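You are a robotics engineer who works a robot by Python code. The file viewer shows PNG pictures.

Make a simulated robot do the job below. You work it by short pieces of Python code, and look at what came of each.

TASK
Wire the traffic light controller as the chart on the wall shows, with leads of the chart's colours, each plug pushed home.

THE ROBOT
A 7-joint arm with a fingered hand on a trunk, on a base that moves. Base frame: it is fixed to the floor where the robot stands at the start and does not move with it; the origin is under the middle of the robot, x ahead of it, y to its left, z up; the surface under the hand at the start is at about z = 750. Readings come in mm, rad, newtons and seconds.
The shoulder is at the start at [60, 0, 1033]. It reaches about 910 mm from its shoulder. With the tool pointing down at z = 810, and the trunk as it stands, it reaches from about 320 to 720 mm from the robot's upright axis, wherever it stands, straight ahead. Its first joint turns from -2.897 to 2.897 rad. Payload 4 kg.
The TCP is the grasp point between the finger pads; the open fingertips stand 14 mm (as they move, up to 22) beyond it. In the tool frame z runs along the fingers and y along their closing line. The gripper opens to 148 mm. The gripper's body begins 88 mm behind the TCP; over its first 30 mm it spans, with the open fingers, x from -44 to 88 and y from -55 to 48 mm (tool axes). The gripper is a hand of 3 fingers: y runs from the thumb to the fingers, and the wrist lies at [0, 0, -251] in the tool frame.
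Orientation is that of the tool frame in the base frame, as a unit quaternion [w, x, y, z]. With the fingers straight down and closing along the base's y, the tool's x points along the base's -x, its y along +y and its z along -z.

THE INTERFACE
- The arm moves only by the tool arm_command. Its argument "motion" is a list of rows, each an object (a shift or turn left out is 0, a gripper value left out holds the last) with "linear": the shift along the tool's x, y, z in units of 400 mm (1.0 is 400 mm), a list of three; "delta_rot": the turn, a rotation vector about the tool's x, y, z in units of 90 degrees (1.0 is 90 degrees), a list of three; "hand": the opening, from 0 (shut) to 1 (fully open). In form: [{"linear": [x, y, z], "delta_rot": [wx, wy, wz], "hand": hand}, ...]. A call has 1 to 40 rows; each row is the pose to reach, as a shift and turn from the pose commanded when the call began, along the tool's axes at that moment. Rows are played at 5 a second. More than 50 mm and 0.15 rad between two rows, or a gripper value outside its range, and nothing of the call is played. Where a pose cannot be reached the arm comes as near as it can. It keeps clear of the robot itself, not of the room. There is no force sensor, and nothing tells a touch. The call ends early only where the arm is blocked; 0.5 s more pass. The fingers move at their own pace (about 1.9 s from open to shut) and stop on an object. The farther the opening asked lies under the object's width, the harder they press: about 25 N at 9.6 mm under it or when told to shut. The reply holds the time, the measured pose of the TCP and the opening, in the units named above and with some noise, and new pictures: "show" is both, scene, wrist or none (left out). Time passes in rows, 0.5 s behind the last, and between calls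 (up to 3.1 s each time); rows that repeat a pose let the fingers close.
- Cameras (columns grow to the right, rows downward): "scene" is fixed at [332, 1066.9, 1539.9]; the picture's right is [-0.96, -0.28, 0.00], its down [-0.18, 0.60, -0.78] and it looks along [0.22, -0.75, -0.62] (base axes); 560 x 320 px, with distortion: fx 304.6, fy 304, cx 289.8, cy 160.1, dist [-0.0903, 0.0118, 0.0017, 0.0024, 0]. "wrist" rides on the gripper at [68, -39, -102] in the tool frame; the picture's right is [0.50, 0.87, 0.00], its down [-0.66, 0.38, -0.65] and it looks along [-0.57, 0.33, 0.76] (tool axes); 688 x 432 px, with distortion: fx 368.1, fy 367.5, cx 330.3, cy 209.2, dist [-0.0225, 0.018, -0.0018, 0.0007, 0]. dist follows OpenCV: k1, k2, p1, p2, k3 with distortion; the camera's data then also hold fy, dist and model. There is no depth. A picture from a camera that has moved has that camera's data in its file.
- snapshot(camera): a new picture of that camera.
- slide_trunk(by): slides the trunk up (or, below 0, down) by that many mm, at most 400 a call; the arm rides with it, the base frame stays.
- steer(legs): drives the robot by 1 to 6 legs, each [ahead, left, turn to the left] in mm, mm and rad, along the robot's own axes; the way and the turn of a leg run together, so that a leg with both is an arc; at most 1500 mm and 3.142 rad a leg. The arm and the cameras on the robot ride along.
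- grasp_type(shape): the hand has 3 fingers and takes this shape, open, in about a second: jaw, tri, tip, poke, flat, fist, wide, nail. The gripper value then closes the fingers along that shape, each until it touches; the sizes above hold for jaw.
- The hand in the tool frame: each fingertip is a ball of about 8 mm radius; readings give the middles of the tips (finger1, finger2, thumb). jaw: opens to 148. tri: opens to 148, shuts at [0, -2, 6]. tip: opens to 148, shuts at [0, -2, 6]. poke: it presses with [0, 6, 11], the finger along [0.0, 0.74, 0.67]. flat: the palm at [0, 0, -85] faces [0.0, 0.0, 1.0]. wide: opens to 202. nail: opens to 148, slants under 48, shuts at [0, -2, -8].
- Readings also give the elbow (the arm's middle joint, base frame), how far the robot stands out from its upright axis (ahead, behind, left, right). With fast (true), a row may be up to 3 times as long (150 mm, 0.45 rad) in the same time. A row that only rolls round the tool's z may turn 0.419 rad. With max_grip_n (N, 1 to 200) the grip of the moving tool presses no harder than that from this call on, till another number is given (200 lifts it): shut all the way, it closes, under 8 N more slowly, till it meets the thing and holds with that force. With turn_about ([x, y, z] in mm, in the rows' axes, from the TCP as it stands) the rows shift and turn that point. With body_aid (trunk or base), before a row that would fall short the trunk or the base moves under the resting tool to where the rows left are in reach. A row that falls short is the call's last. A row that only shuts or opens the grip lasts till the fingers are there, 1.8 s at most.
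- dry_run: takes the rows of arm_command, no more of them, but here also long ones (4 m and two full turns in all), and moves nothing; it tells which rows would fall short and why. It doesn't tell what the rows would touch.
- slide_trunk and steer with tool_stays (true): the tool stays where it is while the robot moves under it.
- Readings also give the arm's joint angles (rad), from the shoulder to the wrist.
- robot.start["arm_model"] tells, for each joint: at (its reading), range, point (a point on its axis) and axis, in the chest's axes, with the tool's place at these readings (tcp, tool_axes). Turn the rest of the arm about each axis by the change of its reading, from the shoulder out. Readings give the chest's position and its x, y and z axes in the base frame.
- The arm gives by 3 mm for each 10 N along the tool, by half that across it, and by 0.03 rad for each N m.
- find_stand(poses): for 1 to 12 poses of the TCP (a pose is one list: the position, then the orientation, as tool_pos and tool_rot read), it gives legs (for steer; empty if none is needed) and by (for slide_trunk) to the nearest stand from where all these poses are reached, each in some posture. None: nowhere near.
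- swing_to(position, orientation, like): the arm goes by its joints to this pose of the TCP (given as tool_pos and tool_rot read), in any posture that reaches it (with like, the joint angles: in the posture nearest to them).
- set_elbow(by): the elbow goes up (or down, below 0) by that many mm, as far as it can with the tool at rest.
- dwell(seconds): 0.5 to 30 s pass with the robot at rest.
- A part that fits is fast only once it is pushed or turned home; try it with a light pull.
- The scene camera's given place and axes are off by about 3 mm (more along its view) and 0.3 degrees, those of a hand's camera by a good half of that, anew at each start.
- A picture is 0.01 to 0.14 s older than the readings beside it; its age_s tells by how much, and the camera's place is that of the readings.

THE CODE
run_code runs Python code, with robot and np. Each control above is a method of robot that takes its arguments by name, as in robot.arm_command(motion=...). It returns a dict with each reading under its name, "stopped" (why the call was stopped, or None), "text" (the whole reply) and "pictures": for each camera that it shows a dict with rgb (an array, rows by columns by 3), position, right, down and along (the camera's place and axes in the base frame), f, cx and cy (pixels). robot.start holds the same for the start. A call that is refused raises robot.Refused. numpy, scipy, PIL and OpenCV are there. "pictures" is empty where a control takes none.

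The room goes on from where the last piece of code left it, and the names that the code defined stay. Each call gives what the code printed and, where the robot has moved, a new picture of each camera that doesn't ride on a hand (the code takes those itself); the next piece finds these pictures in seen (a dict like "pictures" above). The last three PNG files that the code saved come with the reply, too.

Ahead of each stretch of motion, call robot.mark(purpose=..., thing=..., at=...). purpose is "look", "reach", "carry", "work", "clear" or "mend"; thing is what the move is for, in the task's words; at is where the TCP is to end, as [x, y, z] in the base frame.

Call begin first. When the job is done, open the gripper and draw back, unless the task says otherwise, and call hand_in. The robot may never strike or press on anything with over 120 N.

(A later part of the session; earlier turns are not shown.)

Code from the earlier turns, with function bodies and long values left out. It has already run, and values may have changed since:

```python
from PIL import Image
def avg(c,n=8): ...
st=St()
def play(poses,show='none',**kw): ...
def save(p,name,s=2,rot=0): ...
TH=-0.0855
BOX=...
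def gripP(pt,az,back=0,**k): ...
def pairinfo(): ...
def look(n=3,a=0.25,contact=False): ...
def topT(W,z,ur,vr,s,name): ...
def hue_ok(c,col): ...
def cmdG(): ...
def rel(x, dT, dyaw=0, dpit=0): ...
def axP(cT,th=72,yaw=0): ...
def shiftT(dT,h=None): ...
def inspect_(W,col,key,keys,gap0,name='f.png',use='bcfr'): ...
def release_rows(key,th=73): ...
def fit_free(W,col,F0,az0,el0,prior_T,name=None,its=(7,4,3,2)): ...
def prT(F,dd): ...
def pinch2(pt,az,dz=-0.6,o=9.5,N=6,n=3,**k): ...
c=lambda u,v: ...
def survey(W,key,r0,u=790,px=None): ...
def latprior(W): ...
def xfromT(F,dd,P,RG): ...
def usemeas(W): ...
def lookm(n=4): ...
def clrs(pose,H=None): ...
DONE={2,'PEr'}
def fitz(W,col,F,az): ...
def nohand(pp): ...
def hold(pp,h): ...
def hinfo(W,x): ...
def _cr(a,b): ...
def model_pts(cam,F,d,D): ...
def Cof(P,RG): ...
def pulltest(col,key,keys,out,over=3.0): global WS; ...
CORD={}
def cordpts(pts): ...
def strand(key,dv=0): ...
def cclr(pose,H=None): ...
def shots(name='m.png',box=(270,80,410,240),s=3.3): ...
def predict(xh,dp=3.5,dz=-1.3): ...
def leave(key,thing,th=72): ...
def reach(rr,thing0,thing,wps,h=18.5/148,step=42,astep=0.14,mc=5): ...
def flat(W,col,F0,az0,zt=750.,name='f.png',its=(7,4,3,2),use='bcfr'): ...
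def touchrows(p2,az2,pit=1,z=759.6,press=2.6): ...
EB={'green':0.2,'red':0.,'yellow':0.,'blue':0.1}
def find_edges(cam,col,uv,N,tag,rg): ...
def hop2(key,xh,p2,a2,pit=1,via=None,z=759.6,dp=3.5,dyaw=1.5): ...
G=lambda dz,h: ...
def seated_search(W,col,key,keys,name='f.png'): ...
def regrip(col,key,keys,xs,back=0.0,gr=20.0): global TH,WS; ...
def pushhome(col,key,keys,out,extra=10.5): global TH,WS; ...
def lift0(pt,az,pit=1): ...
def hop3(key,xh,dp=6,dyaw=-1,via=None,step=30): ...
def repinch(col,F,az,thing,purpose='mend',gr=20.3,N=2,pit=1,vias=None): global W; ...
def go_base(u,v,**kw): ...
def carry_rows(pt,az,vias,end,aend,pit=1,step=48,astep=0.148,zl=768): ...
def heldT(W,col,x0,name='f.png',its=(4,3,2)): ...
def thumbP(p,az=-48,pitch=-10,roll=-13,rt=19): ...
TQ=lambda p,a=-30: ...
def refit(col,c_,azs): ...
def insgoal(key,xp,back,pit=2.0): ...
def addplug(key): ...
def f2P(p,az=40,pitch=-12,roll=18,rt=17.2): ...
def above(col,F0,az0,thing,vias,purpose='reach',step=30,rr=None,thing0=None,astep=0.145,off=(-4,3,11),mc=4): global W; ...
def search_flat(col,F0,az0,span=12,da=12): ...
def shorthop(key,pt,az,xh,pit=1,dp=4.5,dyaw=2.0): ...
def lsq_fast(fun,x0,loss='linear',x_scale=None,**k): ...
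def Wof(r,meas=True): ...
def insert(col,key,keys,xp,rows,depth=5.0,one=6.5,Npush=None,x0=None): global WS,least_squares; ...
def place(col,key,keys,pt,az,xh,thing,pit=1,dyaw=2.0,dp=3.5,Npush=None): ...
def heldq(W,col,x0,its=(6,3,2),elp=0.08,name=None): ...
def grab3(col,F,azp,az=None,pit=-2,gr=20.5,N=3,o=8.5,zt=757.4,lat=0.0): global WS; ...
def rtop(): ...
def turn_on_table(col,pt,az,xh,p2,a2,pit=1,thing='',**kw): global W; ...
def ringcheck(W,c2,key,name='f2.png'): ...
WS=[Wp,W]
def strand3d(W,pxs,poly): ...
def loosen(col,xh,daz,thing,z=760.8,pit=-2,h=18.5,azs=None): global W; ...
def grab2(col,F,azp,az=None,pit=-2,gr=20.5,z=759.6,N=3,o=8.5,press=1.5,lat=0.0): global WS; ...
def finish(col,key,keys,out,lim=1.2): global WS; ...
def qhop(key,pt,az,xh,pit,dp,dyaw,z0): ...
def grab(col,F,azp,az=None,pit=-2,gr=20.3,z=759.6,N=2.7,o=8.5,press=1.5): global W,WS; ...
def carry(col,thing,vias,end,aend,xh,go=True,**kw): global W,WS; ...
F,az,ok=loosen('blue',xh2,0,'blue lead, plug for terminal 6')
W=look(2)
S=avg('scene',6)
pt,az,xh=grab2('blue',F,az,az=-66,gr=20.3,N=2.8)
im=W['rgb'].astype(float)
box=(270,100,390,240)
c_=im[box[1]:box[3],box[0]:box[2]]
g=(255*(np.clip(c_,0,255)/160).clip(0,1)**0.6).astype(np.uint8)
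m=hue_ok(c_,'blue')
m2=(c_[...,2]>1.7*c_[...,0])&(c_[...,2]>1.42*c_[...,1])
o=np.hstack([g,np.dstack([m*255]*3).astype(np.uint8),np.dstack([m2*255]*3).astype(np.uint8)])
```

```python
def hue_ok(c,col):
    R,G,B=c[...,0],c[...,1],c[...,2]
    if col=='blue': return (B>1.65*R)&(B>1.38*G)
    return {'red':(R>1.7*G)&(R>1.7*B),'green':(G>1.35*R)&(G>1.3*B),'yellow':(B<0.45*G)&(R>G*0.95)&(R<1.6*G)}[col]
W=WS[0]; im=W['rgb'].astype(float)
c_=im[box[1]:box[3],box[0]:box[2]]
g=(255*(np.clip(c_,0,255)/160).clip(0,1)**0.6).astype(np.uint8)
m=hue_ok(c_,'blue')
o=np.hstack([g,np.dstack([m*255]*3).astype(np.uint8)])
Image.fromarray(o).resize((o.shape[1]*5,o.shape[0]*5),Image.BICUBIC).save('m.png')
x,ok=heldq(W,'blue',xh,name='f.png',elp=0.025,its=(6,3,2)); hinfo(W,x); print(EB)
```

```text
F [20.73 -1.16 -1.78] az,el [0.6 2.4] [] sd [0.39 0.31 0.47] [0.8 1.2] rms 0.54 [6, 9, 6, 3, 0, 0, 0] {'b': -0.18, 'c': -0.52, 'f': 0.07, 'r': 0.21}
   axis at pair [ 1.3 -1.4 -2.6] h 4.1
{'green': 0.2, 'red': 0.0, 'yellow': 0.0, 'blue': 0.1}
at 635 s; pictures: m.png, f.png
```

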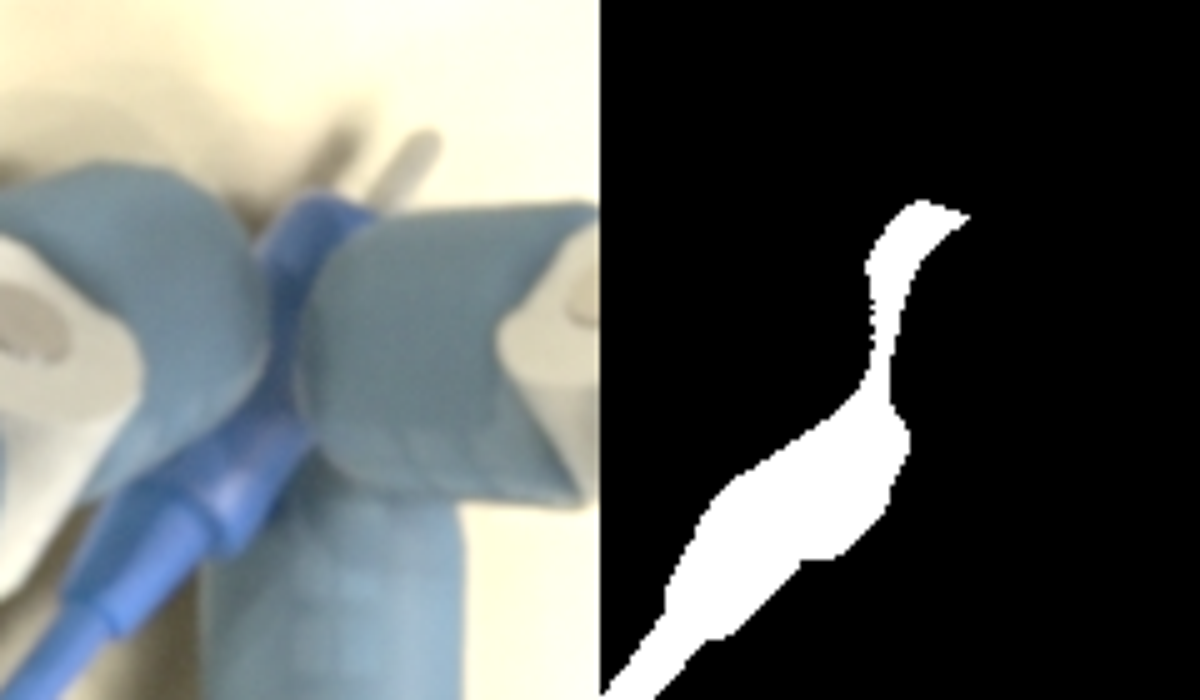

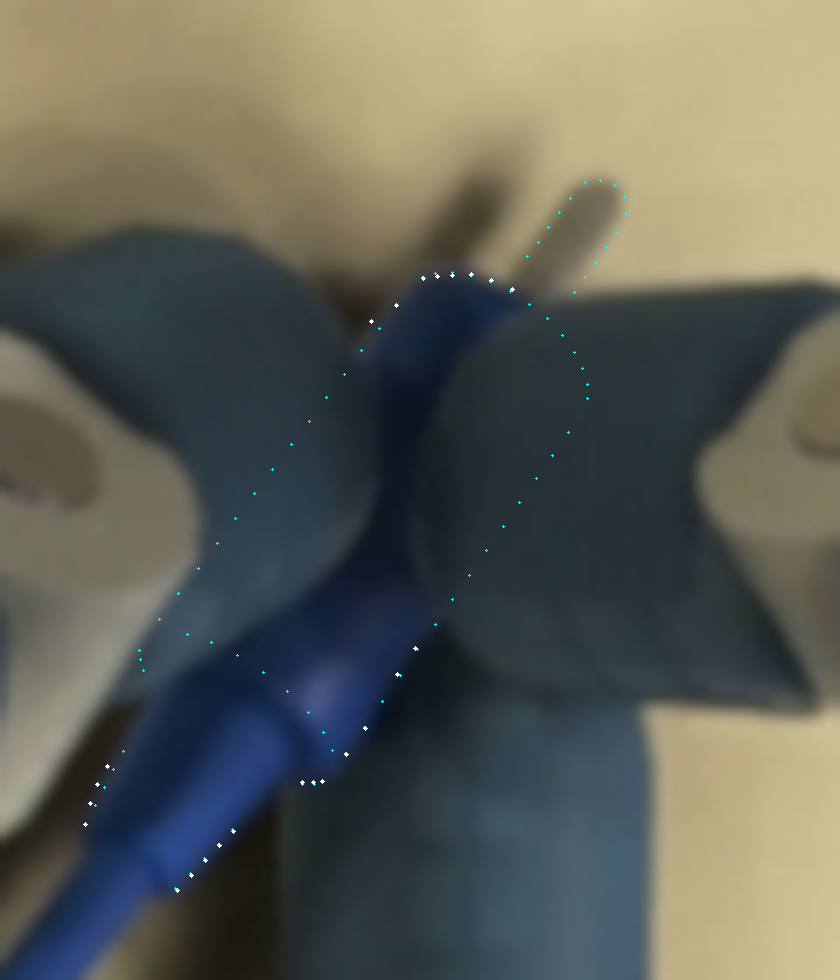

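```python
xh=x; PYAW=3
out=place('blue',6,[6],pt,az,xh,'blue lead, plug to terminal 6',pit=-2,dyaw=0,dp=2.5)
```

```text
7 clr 11.5 turn 68.4 dist 160 [{}, {}, {}, {}, {}, {5: (6.0, 'th')}, {5: (4.7, 'th')}] every row is in reach

636.3 w 9.9 sep 22.2 top [6.6, -0.5, 12.9] f2 [0.8, -10.2, 0.5] th [0.7, 12.0, 0.2]
F [22.29 -1.89 -4.43] az,el [-0.4  3.7] [] sd [0.32 0.24 0.39] [0.9 1.5] rms 0.35 [7, 8, 7, 3, 0, 0, 0] {'b': 0.36, 'c': -0.17, 'f': 0.01, 'r': -0.07}
   axis at pair [ 0.8 -1.8 -5.8] h 6.2
holes [6] rings {6: 36} shift [ 0.08 -0.61 -1.03] rot [-0.   2.5  1.7] [] rms 0.92
tip rel socket [-5.73 -0.55 -2.21] plug yaw,pitch [ 2.2 -0.2]
drift [-0.1 -1. ]
637.6 w 9.9 sep 24.0 top [6.6, -0.5, 12.9] f2 [-0.0, -12.0, 0.1] th [0.7, 12.0, 0.2]
start 16.3 (10, 0, 0)
holes [] rings {6: 14} shift [-0.17  0.31 -1.09] rot [ 1.   0.7 -0.2] [] rms 0.27
F [21.99 -2.2  -5.3 ] az,el [-0.9  4.5] [] sd [0.65 0.33 0.4 ] [1.7 2.6] rms 0.36 [7, 7, 7, 3, 0, 0, 0] {'b': 0.22, 'c': -0.32, 'f': -0.11, 'r': -0.54}
GAP 9.96 yaw,pitch [1.4 0.7] pair mid - axis [-0.   1.8  7.2] pair rel socket [-31.3   1.1   6.8]
lag [-1.51  0.63  0.42]
at 638 s; pictures: scene, m.png, w.png, f.png
```

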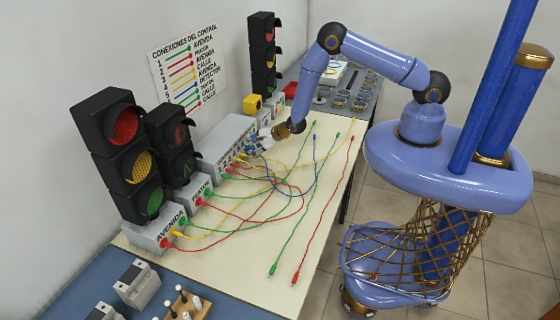

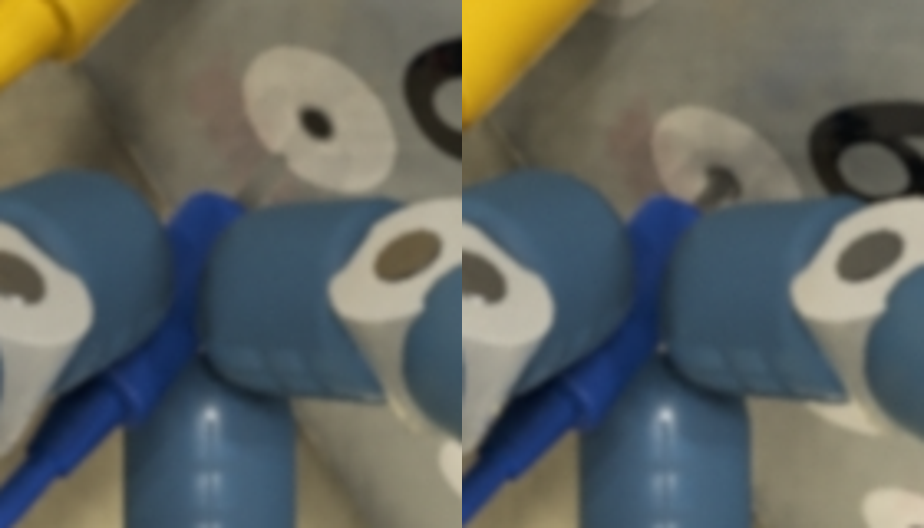

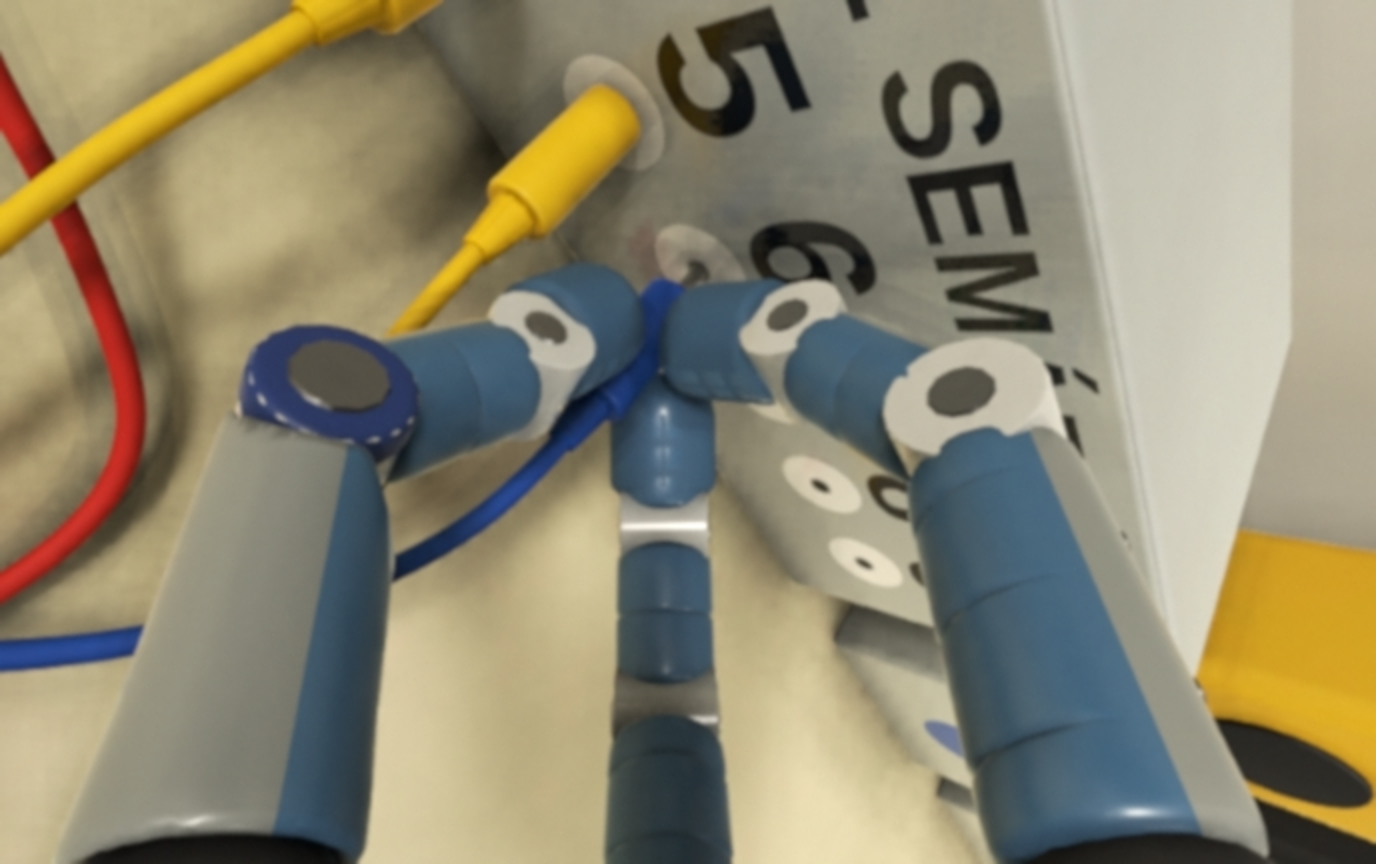

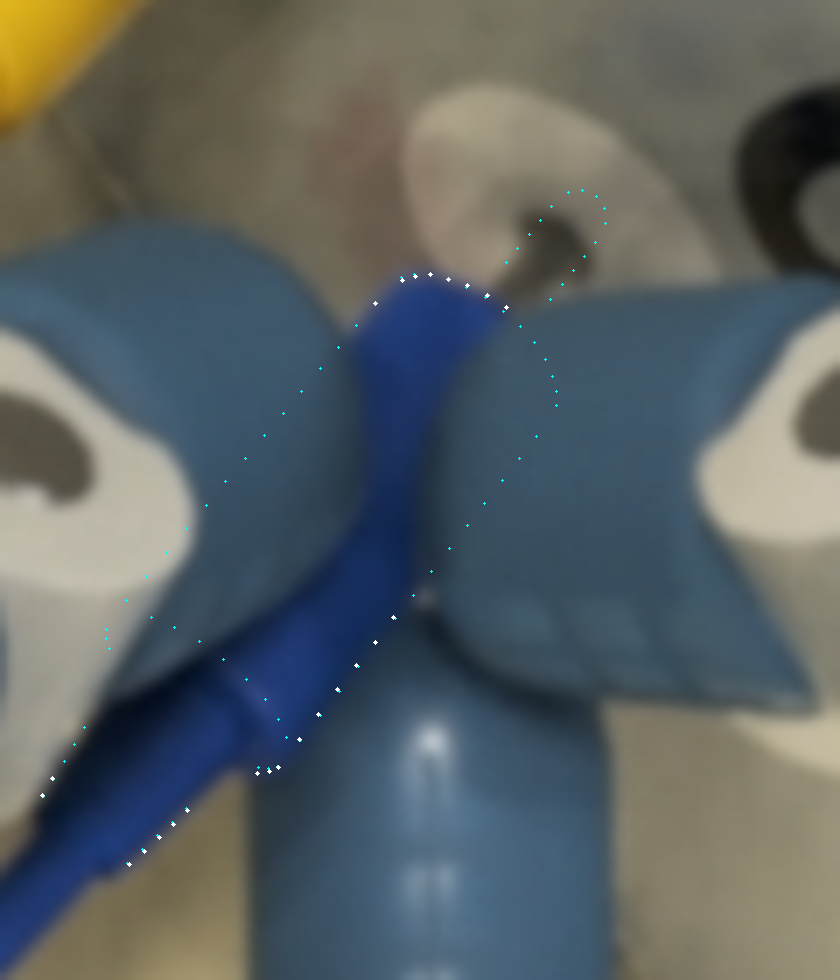

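```python
YB=3; robot.mark(purpose='work',thing='blue lead, plug at terminal 6',at=st.p.round(0).tolist())
out=regrip('blue',6,[6,8,9],out[0])
```

```text
638.9 w 20.4 sep 32.2 top [14.6, 0.0, 20.2] f2 [-0.4, -15.3, -1.4] th [-0.4, 16.9, -2.0]
holes [8, 9] rings {6: 12, 8: 36, 9: 36} shift [ 0.2   0.01 -1.21] rot [-0.3 -1.4  0.1] [] rms 0.37
F [19.78 -1.32 -5.64] az,el [-4.4  5.7] [] sd [0.38 0.22 0.26] [0.9 1.5] rms 0.18 [17, 10, 13, 3, 0, 0, 0] {'b': 0.06, 'c': -0.05, 'f': 0.0, 'r': -0.19}
GAP 10.93 yaw,pitch [-2.  2.] pair mid - axis [0.  0.6 6. ] pair rel socket [-30.9   1.9   4.8]
off [-0.24  0.55  0.18]
641.5 w 9.0 sep 18.8 top [12.5, 1.1, 16.6] f2 [1.2, -9.2, 1.5] th [0.6, 9.6, 1.4]
holes [8, 9] rings {6: 9, 8: 34, 9: 21} shift [ 0.38 -0.58 -1.34] rot [1.2 0.7 1.4] [] rms 0.3
F [23.85 -1.37  2.33] az,el [ -4.9 -15. ] [] sd [0.47 0.25 0.39] [1. 1.] rms 0.35 [10, 10, 6, 3, 0, 0, 0] {'b': 0.07, 'c': 0.36, 'f': 0.04, 'r': -0.2}
GAP 11.58 yaw,pitch [-2.8  2.9] pair mid - axis [ 0.  -0.4 -7. ] pair rel socket [-33.2   1.3  -8.6]
C rel socket [-31.1    1.22  -3.39] lag [-0.4   0.54 -0.96]
at 641 s; pictures: scene, f.png
```

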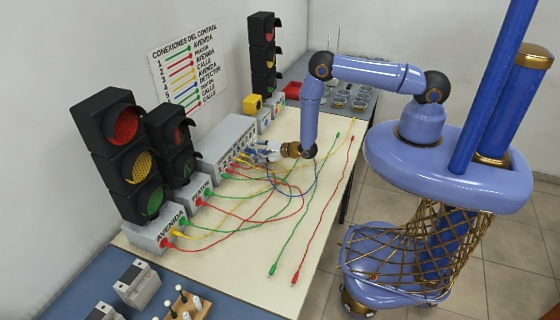

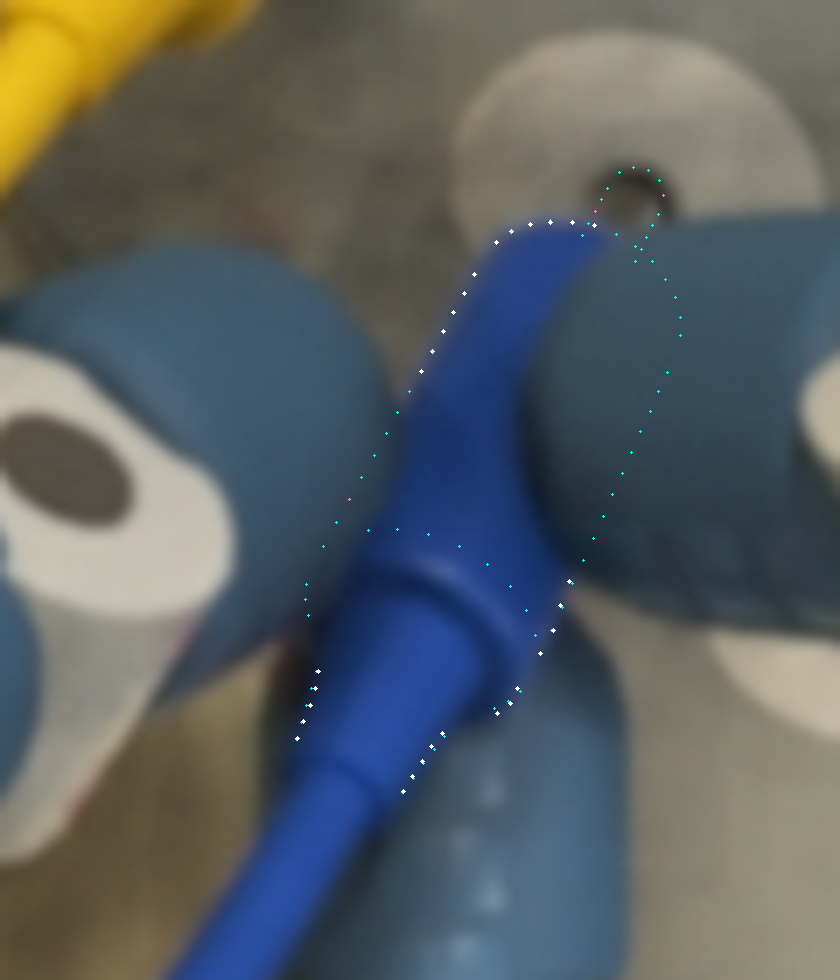

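```python
out=finish('blue',6,[6,7,8,9],out)
```

```text
643.0 w 9.0 sep 18.6 top [10.4, 0.6, 16.7] f2 [0.2, -8.4, 2.1] th [0.3, 10.1, 1.2]
holes [7, 8, 9] rings {7: 7, 8: 36, 9: 24} shift [-0.55  0.42 -1.35] rot [ 1.   0.5 -0.5] [] rms 0.35
holes [7, 8, 9] rings {7: 7, 8: 36, 9: 24} shift [-0.55  0.42 -1.35] rot [ 1.   0.5 -0.5] [] rms 0.35
F [22.82 -1.98  0.82] az,el [ -4.6 -17.5] [] sd [0.24 0.13 0.18] [0.7 0.7] rms 0.28 [8, 10, 7, 3, 0, 0, 0] {'b': -0.03, 'c': 0.22, 'f': -0.0, 'r': -0.4}
GAP 0.08 yaw,pitch [-1.4 -0.7] pair mid - axis [ 0.   1.  -6.3] pair rel socket [-22.    1.7  -5.7]
C rel socket [-19.14   0.95  -0.61] lag [-10.51   1.22  -0.36]
644.0 w 8.5 sep 17.5 top [10.4, 0.6, 16.7] f2 [0.7, -7.4, 2.0] th [0.3, 10.1, 1.2]
holes [7, 8, 9] rings {7: 10, 8: 36, 9: 24} shift [-0.14  0.97 -1.14] rot [0.9 0.9 0.9] [] rms 0.34
holes [7, 8, 9] rings {7: 10, 8: 36, 9: 24} shift [-0.14  0.97 -1.14] rot [0.9 0.9 0.9] [] rms 0.34
F [24.03 -1.48  0.24] az,el [ -3.9 -19. ] [] sd [0.33 0.19 0.31] [0.8 0.7] rms 0.33 [7, 10, 8, 3, 0, 0, 0] {'b': -0.05, 'c': 0.29, 'f': -0.0, 'r': -0.64}
GAP 0.23 yaw,pitch [-0.8 -1.8] pair mid - axis [ 0.   1.3 -6.7] pair rel socket [-23.2   1.6  -5.5]
C rel socket [-20.59   0.31  -0.37] lag [ 1.6   0.98 -0.39]
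t 644.0 pos [779.3, 144.1, 790.0] err [ 2.  -0.4  0.2] rerr [ 0.003 -0.005 -0.005] w 8.5 tips [[11.1, 5.7, 4.8], [-8.2, 3.8, 5.0], [-0.2, -11.8, 5.1]] q [-0.155, 1.325, 0.028, 1.785, 0.117, -1.25, 1.019] base [102.0, 124.4, -0.091]
at 644 s; pictures: scene, f.png, m.png
```

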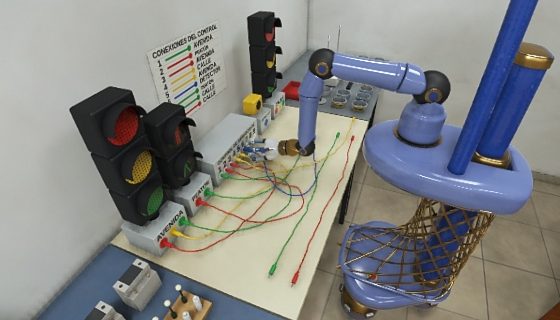

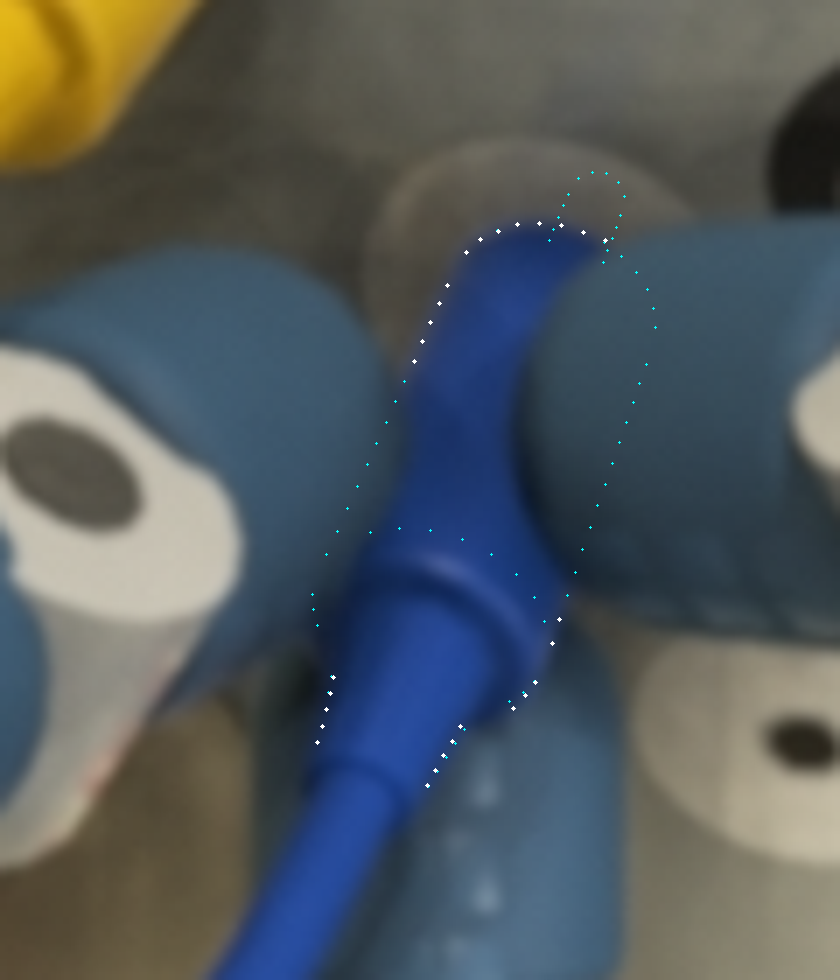

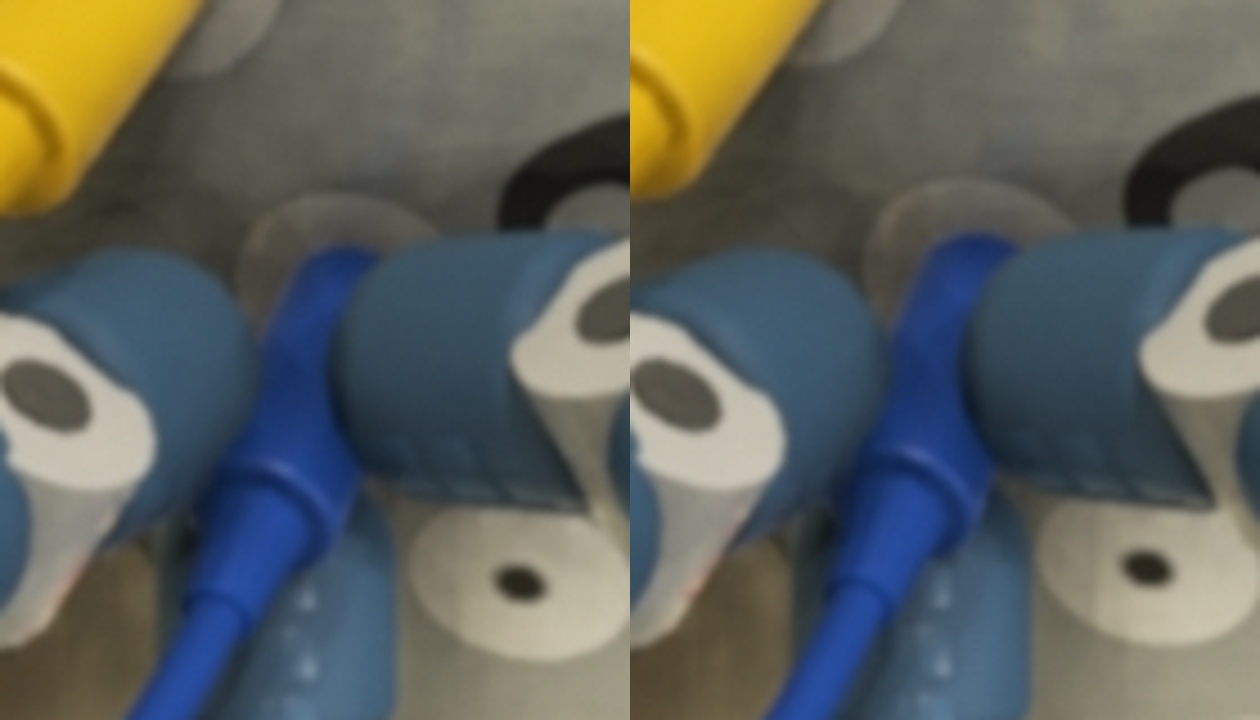

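```python
DONE.add(6); addplug(6); CORD[6]=strand(6,0)
S=avg('scene',6); topT(S,755,(330,830),(-290,790),1.3,'t.png'); W=look(2); save(W,'w.png',2); print(CORD.keys(), BOX.keys())
```

```text
dict_keys(['PEr', 2, 'AVr', 'AVy', 'PEg', 'AVg', 1, 3, 4, 5, 6]) dict_keys(['ctl', 'det', 'head', 'calle', 'calleH', 'calleV', 'pe', 'peH', 'peV', 'av', 'avH', 'avV', 'wall', 'plug2', 'plugPEr', 'plugAVr', 'plugAVy', 'plugPEg', 'plugAVg', 'plug1', 'rel1', 'rel2', 'relAVr', 'relPEg', 'relPEr', 'relAVg', 'relAVy', 'plug3', 'rel3', 'plug4', 'rel4', 'plug5', 'rel5', 'plug6', 'rel6'])
at 644 s; pictures: t.png, w.png
```

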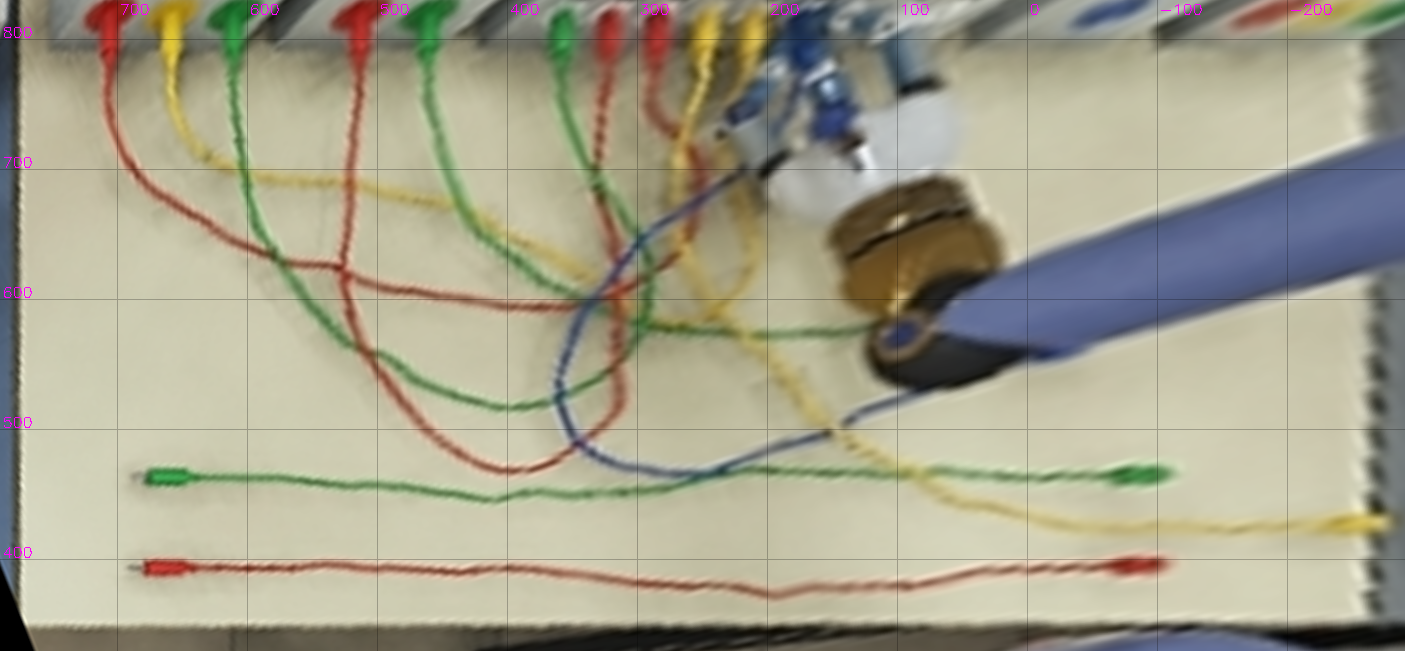

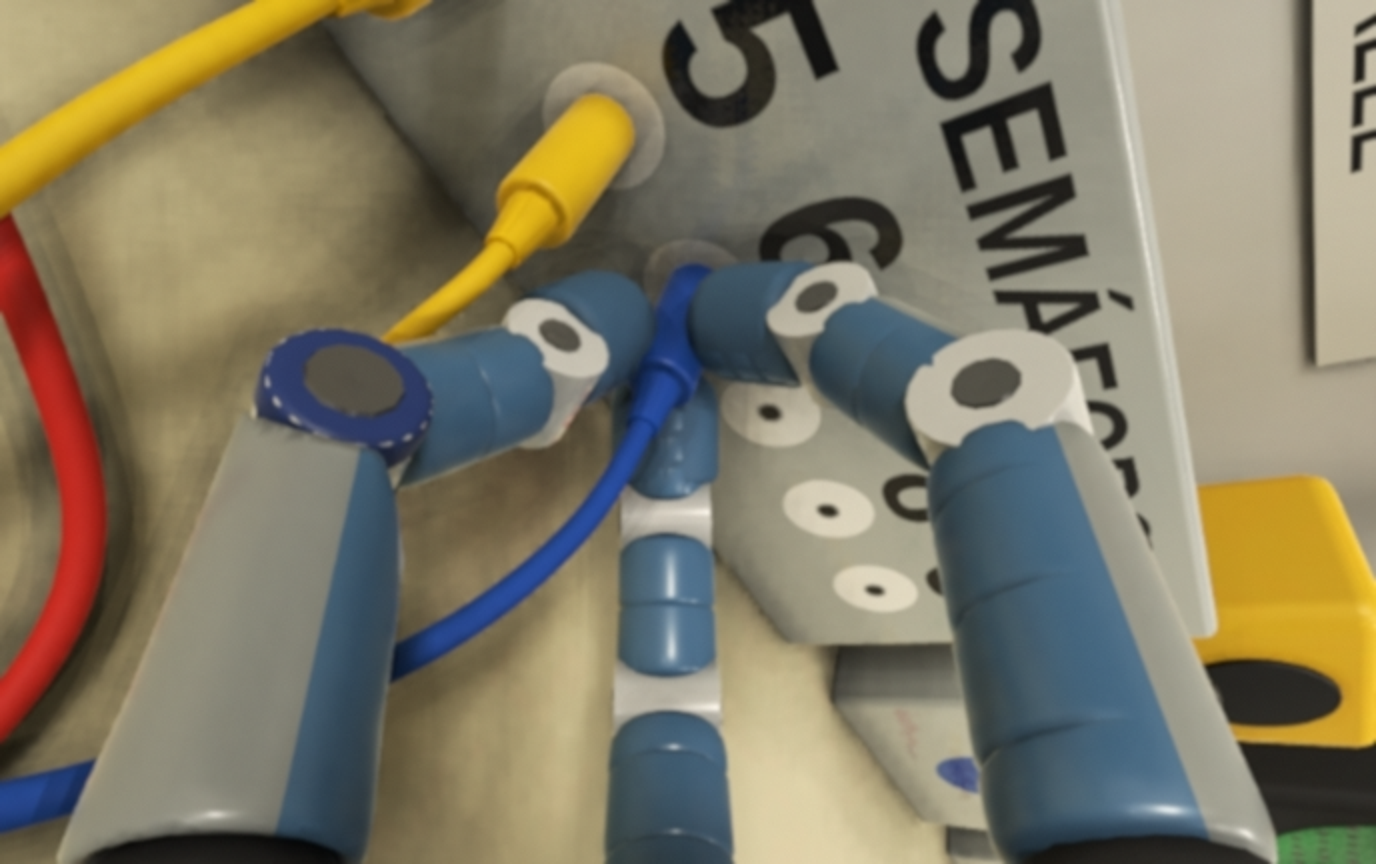

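```python
CORD[6]=strand(6,65)
res=above('green',[592,-157,756],-88,'green PEATÓN lead, free plug',[gripP([690,120,820],-18,pitch=0),gripP([625,-40,805],-58,pitch=1)],step=42,rr=release_rows(6,TH),thing0='blue lead, plug at terminal 6',off=(-8,8,16))
print(res)
```

```text
13 clr 14.0 [] every row is in reach

t 649.1 pos [586.7, -177.3, 784.4] err [ 0.8  1.5 -0.3] rerr [ 0.002 -0.     0.002] w 17.4 tips [[15.1, 9.2, 5.4], [-14.6, 9.0, 6.0], [-0.1, -16.6, 5.8]] q [0.101, 1.21, -0.002, 1.67, 1.602, -0.979, 0.737] base [101.7, 124.4, -0.091]
[0.4 1.4 0.6]
start 21.6 [ 592.1 -161.   756. ] -94
green F [ 593.  -162.2  756. ] az -88.3 rms 0.3 [16, 7, 13, 3, 0, 0, 0]
(array([ 592.96799286, -162.22873258,  756.00063126]), np.float64(-88.28493824335006), True)
at 649 s; pictures: scene, w.png, f.png
```

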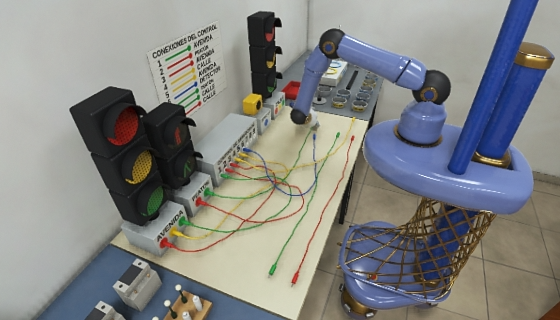

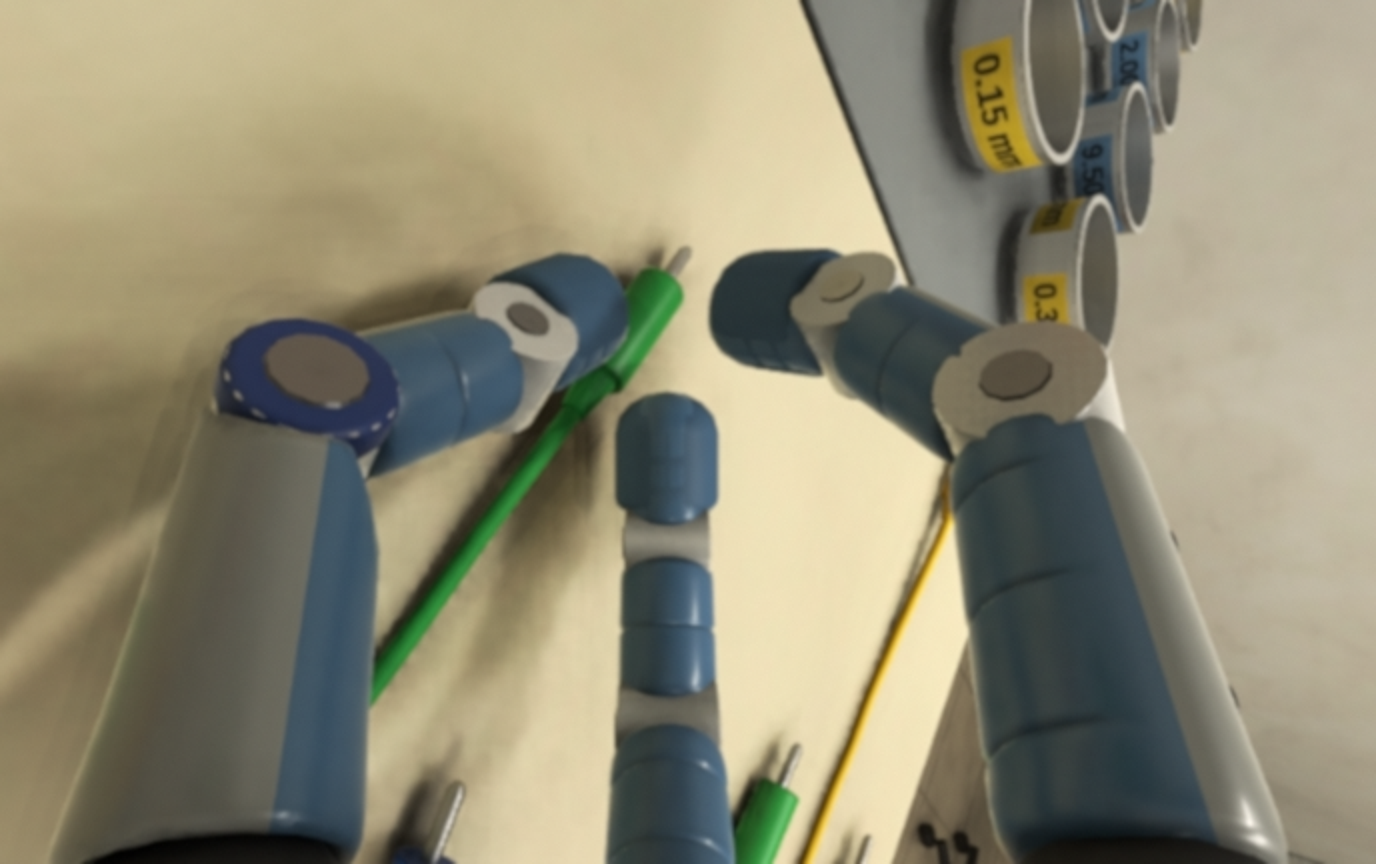

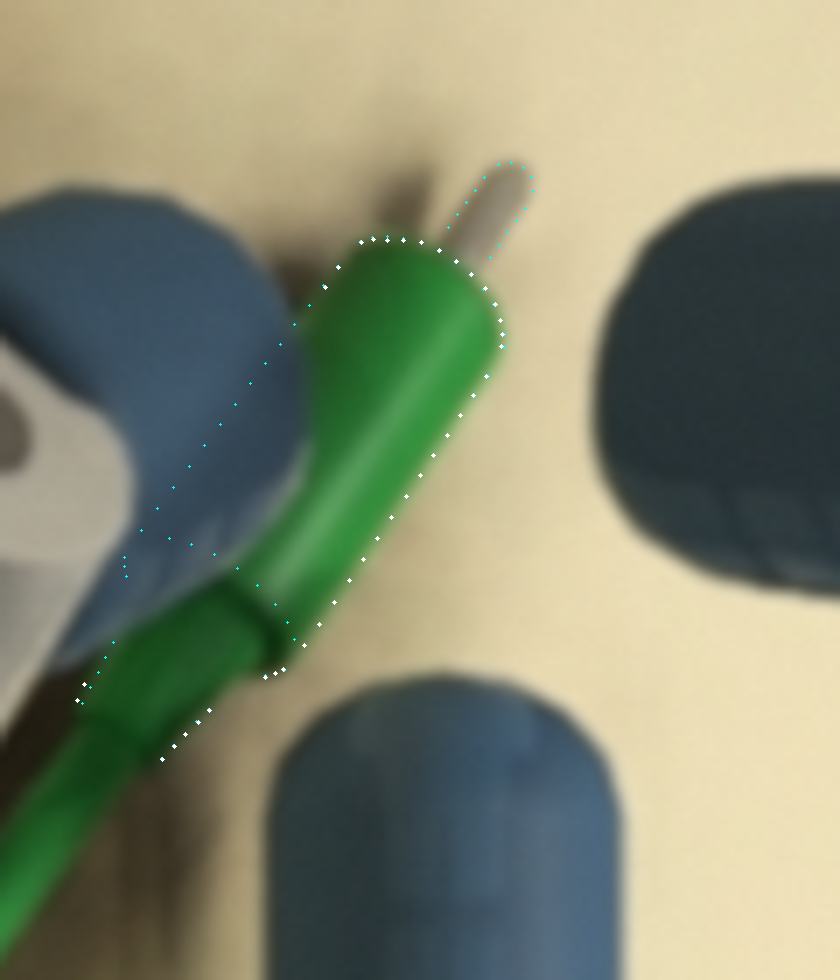

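```python
F,az,ok=res
robot.mark(purpose='reach',thing='green PEATÓN lead, free plug',at=gripP([592.4,-142,759.6],az,pitch=-2)[0].round(0).tolist())
pt,xh,ok=grab('green',F,az,gr=20,N=2.7)
print(ok)
_=carry('green','',[(640,-112,771,-62),(692,-40,773,-22)],(715,45),14,xh,go=False,pit=-2,step=50,astep=0.2)
```

```text
down 650.2 w 17.4 sep 29.4 top [13.9, -0.4, 20.7] f2 [-0.1, -15.1, -1.0] th [-0.4, 14.3, -1.1]
shut 651.4 w 12.3 sep 23.1 top [8.1, 1.2, 15.4] f2 [-0.2, -12.2, 1.5] th [1.1, 10.9, 1.1] [ 0.8 -0.7  1. ] [10.1 13.6 12.3]
F [18.62 -0.93 -1.57] az,el [0.9 2. ] [] sd [0.39 0.31 0.43] [0.8 1.2] rms 0.48 [8, 10, 6, 3, 0, 0, 0] {'b': 0.06, 'c': -0.47, 'f': 0.01, 'r': 0.12}
   axis at pair [ 0.5 -1.2 -2.2] h 3.5
True
12 55.2 []
every row is in reach

every row is in reach
fingertips at the last pose, as now bent (base frame): [[724.0, -15.0, 775.0], [718.0, -29.0, 762.0], [714.0, -5.0, 760.0]]
at 651 s; pictures: scene, f.png, w.png
```

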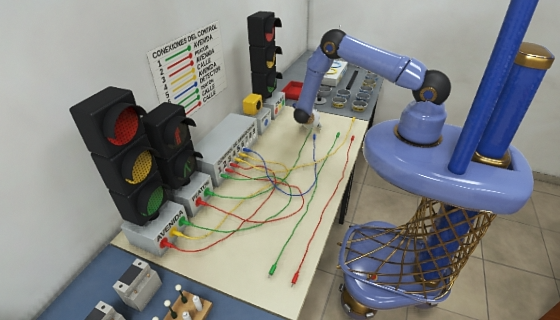

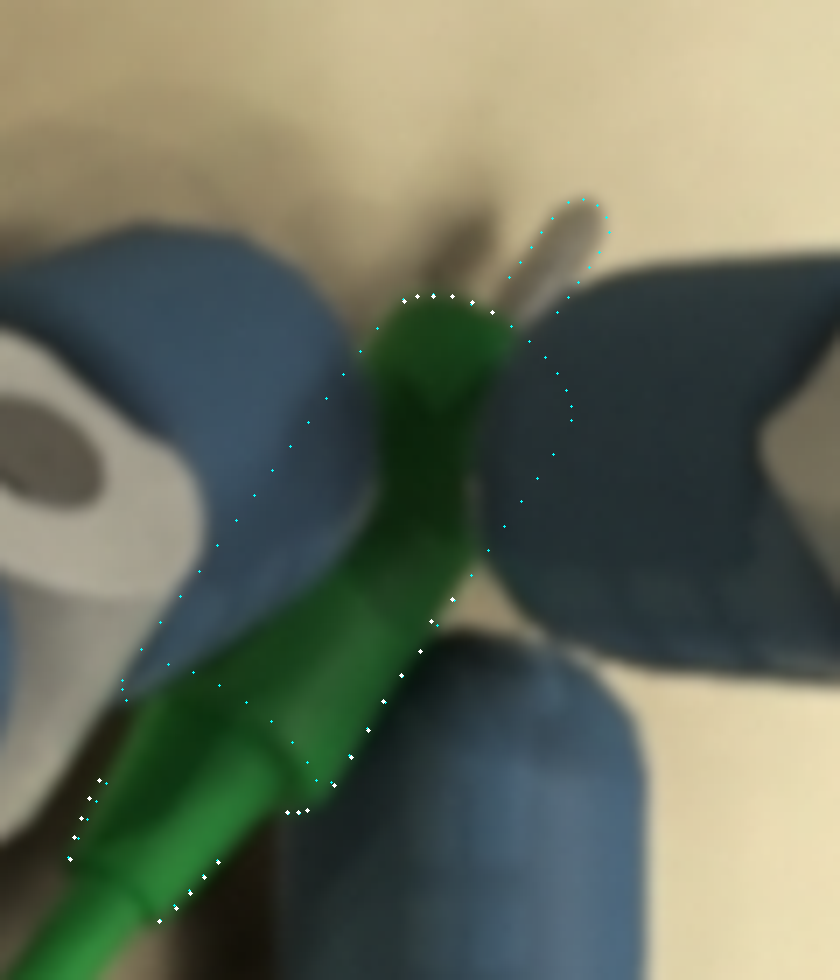

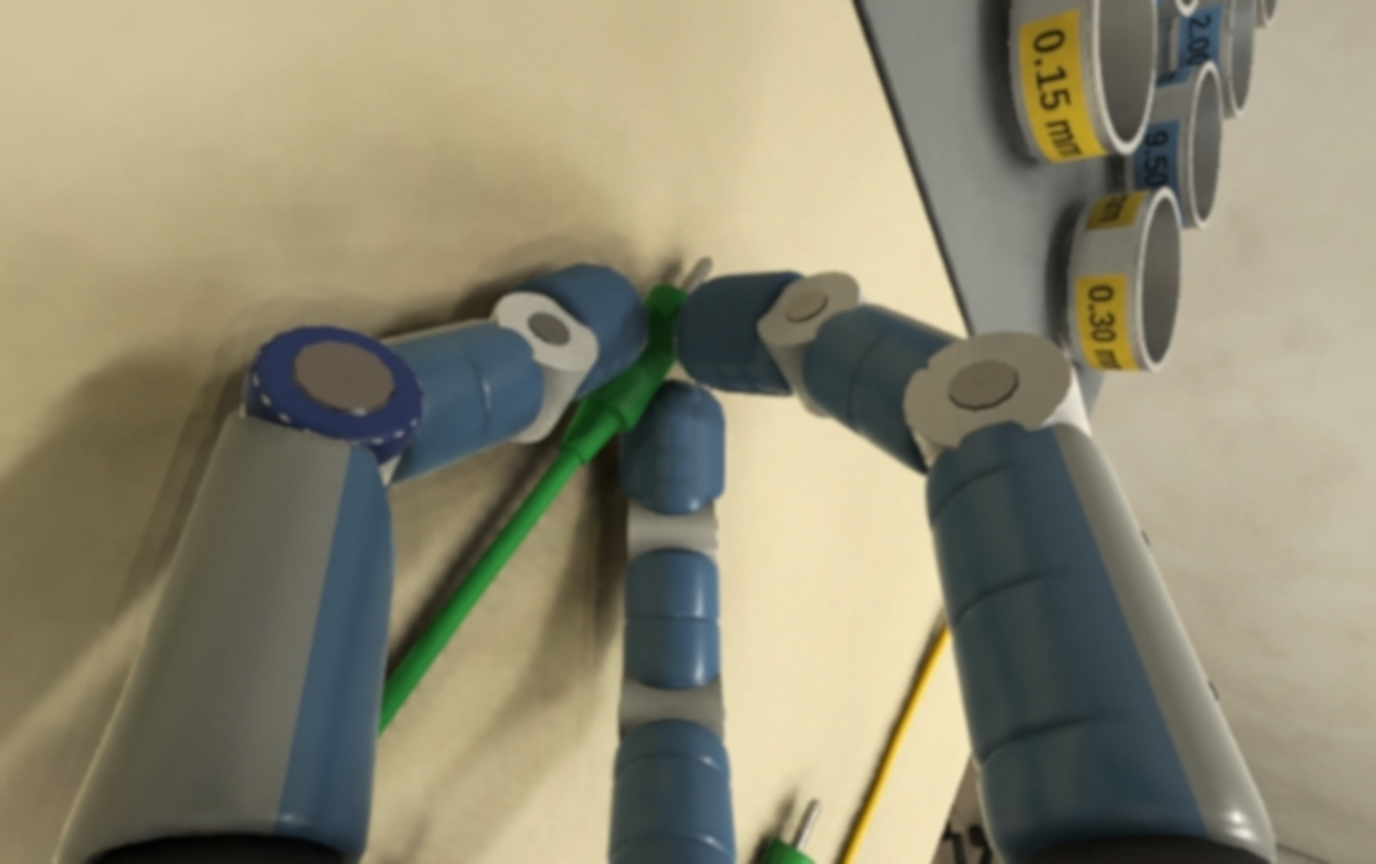

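```python
W=look(2); print(pairinfo(),rtop()); x,ok=heldq(W,'green',xh,name='f.png',elp=0.025,its=(6,3,2)); hinfo(W,x)
```

```text
w 12.3 sep 23.1 top [8.1, 1.2, 15.4] f2 [-0.2, -12.2, 1.5] th [1.1, 10.9, 1.1] [10.1 13.6 12.3]
F [18.59 -0.91 -1.56] az,el [0.9 1.9] [] sd [0.39 0.31 0.43] [0.8 1.2] rms 0.49 [8, 10, 6, 3, 0, 0, 0] {'b': 0.05, 'c': -0.48, 'f': 0.02, 'r': 0.13}
   axis at pair [ 0.5 -1.2 -2.2] h 3.5
at 651 s; pictures: f.png
```

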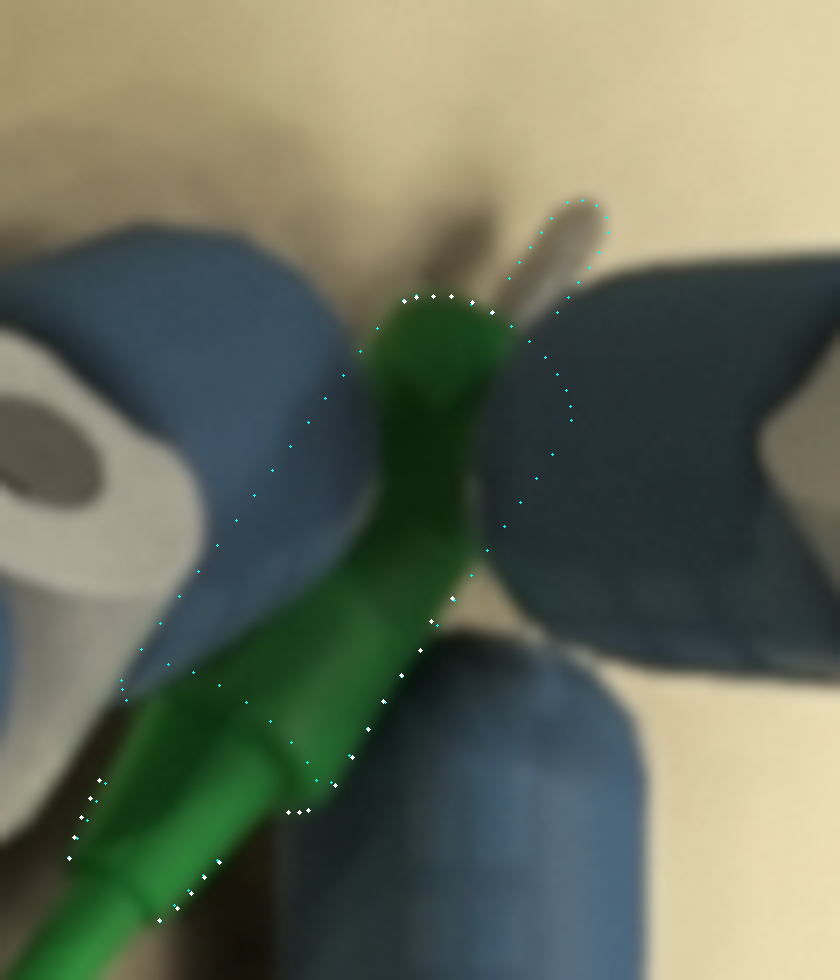

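```python
robot.mark(purpose='carry',thing='green PEATÓN lead, plug to terminal 7',at=gripP([715,45,760.3],14,pitch=-2)[0].round(0).tolist())
r=play([gripP(pt+[0,0,0.5],az,pitch=-2)+(None,)],show='wrist'); W=Wof(r); print(pairinfo(),rtop()); x,ok=heldq(W,'green',xh,name='f.png',elp=0.025,its=(6,3,2)); hinfo(W,x)
```

```text
w 12.2 sep 23.2 top [8.1, 1.2, 15.4] f2 [0.0, -12.2, 0.5] th [1.1, 10.9, 1.1] [10.1 14.  12.3]
F [18.73 -1.02 -2.28] az,el [0.6 2.1] [] sd [0.38 0.3  0.42] [0.8 1.2] rms 0.46 [8, 9, 6, 3, 0, 0, 0] {'b': 0.11, 'c': -0.46, 'f': 0.0, 'r': 0.11}
   axis at pair [ 0.6 -1.2 -2.9] h 3.8
at 652 s; pictures: scene, f.png
```

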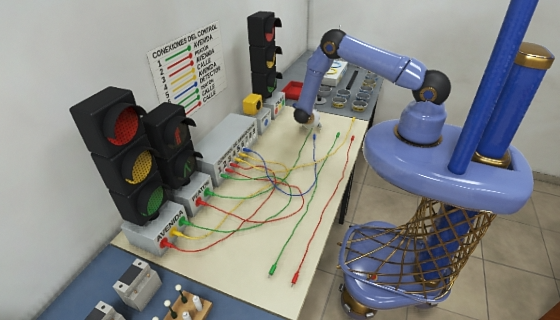

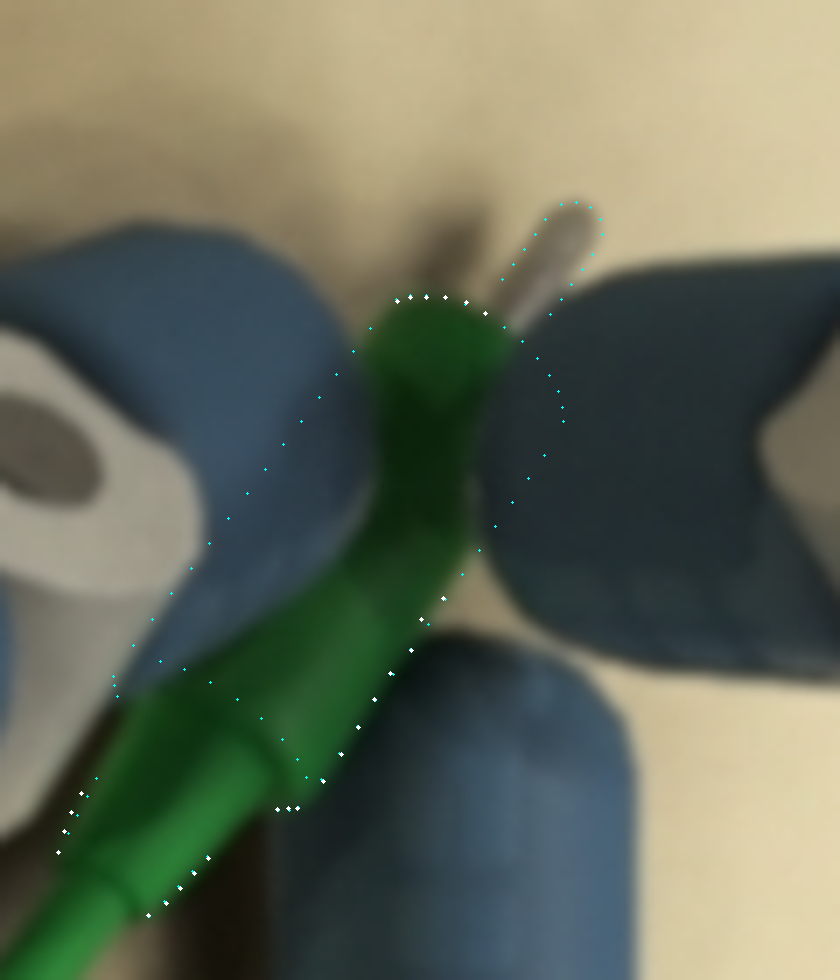

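```python
xh=x
xh2=carry('green','green PEATÓN lead, plug to terminal 7',[(640,-112,769,-62),(692,-40,770,-22)],(715,45),14,xh,pit=-2,step=52,astep=0.22)
S=avg('scene',4); topT(S,755,(330,830),(-290,790),1.3,'t.png')
```

```text
12 55.2 []
every row is in reach

654.6 w 13.3 sep 24.0 top [8.1, 1.2, 15.4] f2 [0.3, -12.2, -1.6] th [0.5, 11.6, 1.2] [-1.   2.   0.2]
F [19.29 -1.06 -3.03] az,el [1.2 3.6] [] sd [0.35 0.28 0.39] [1.1 1.9] rms 0.19 [8, 9, 6, 3, 0, 0, 0] {'b': 0.11, 'c': -0.03, 'f': -0.0, 'r': -0.14}
   axis at pair [ 0.4 -1.4 -4.2] h 4.0
True
at 655 s; pictures: scene, w.png, f.png, t.png
```

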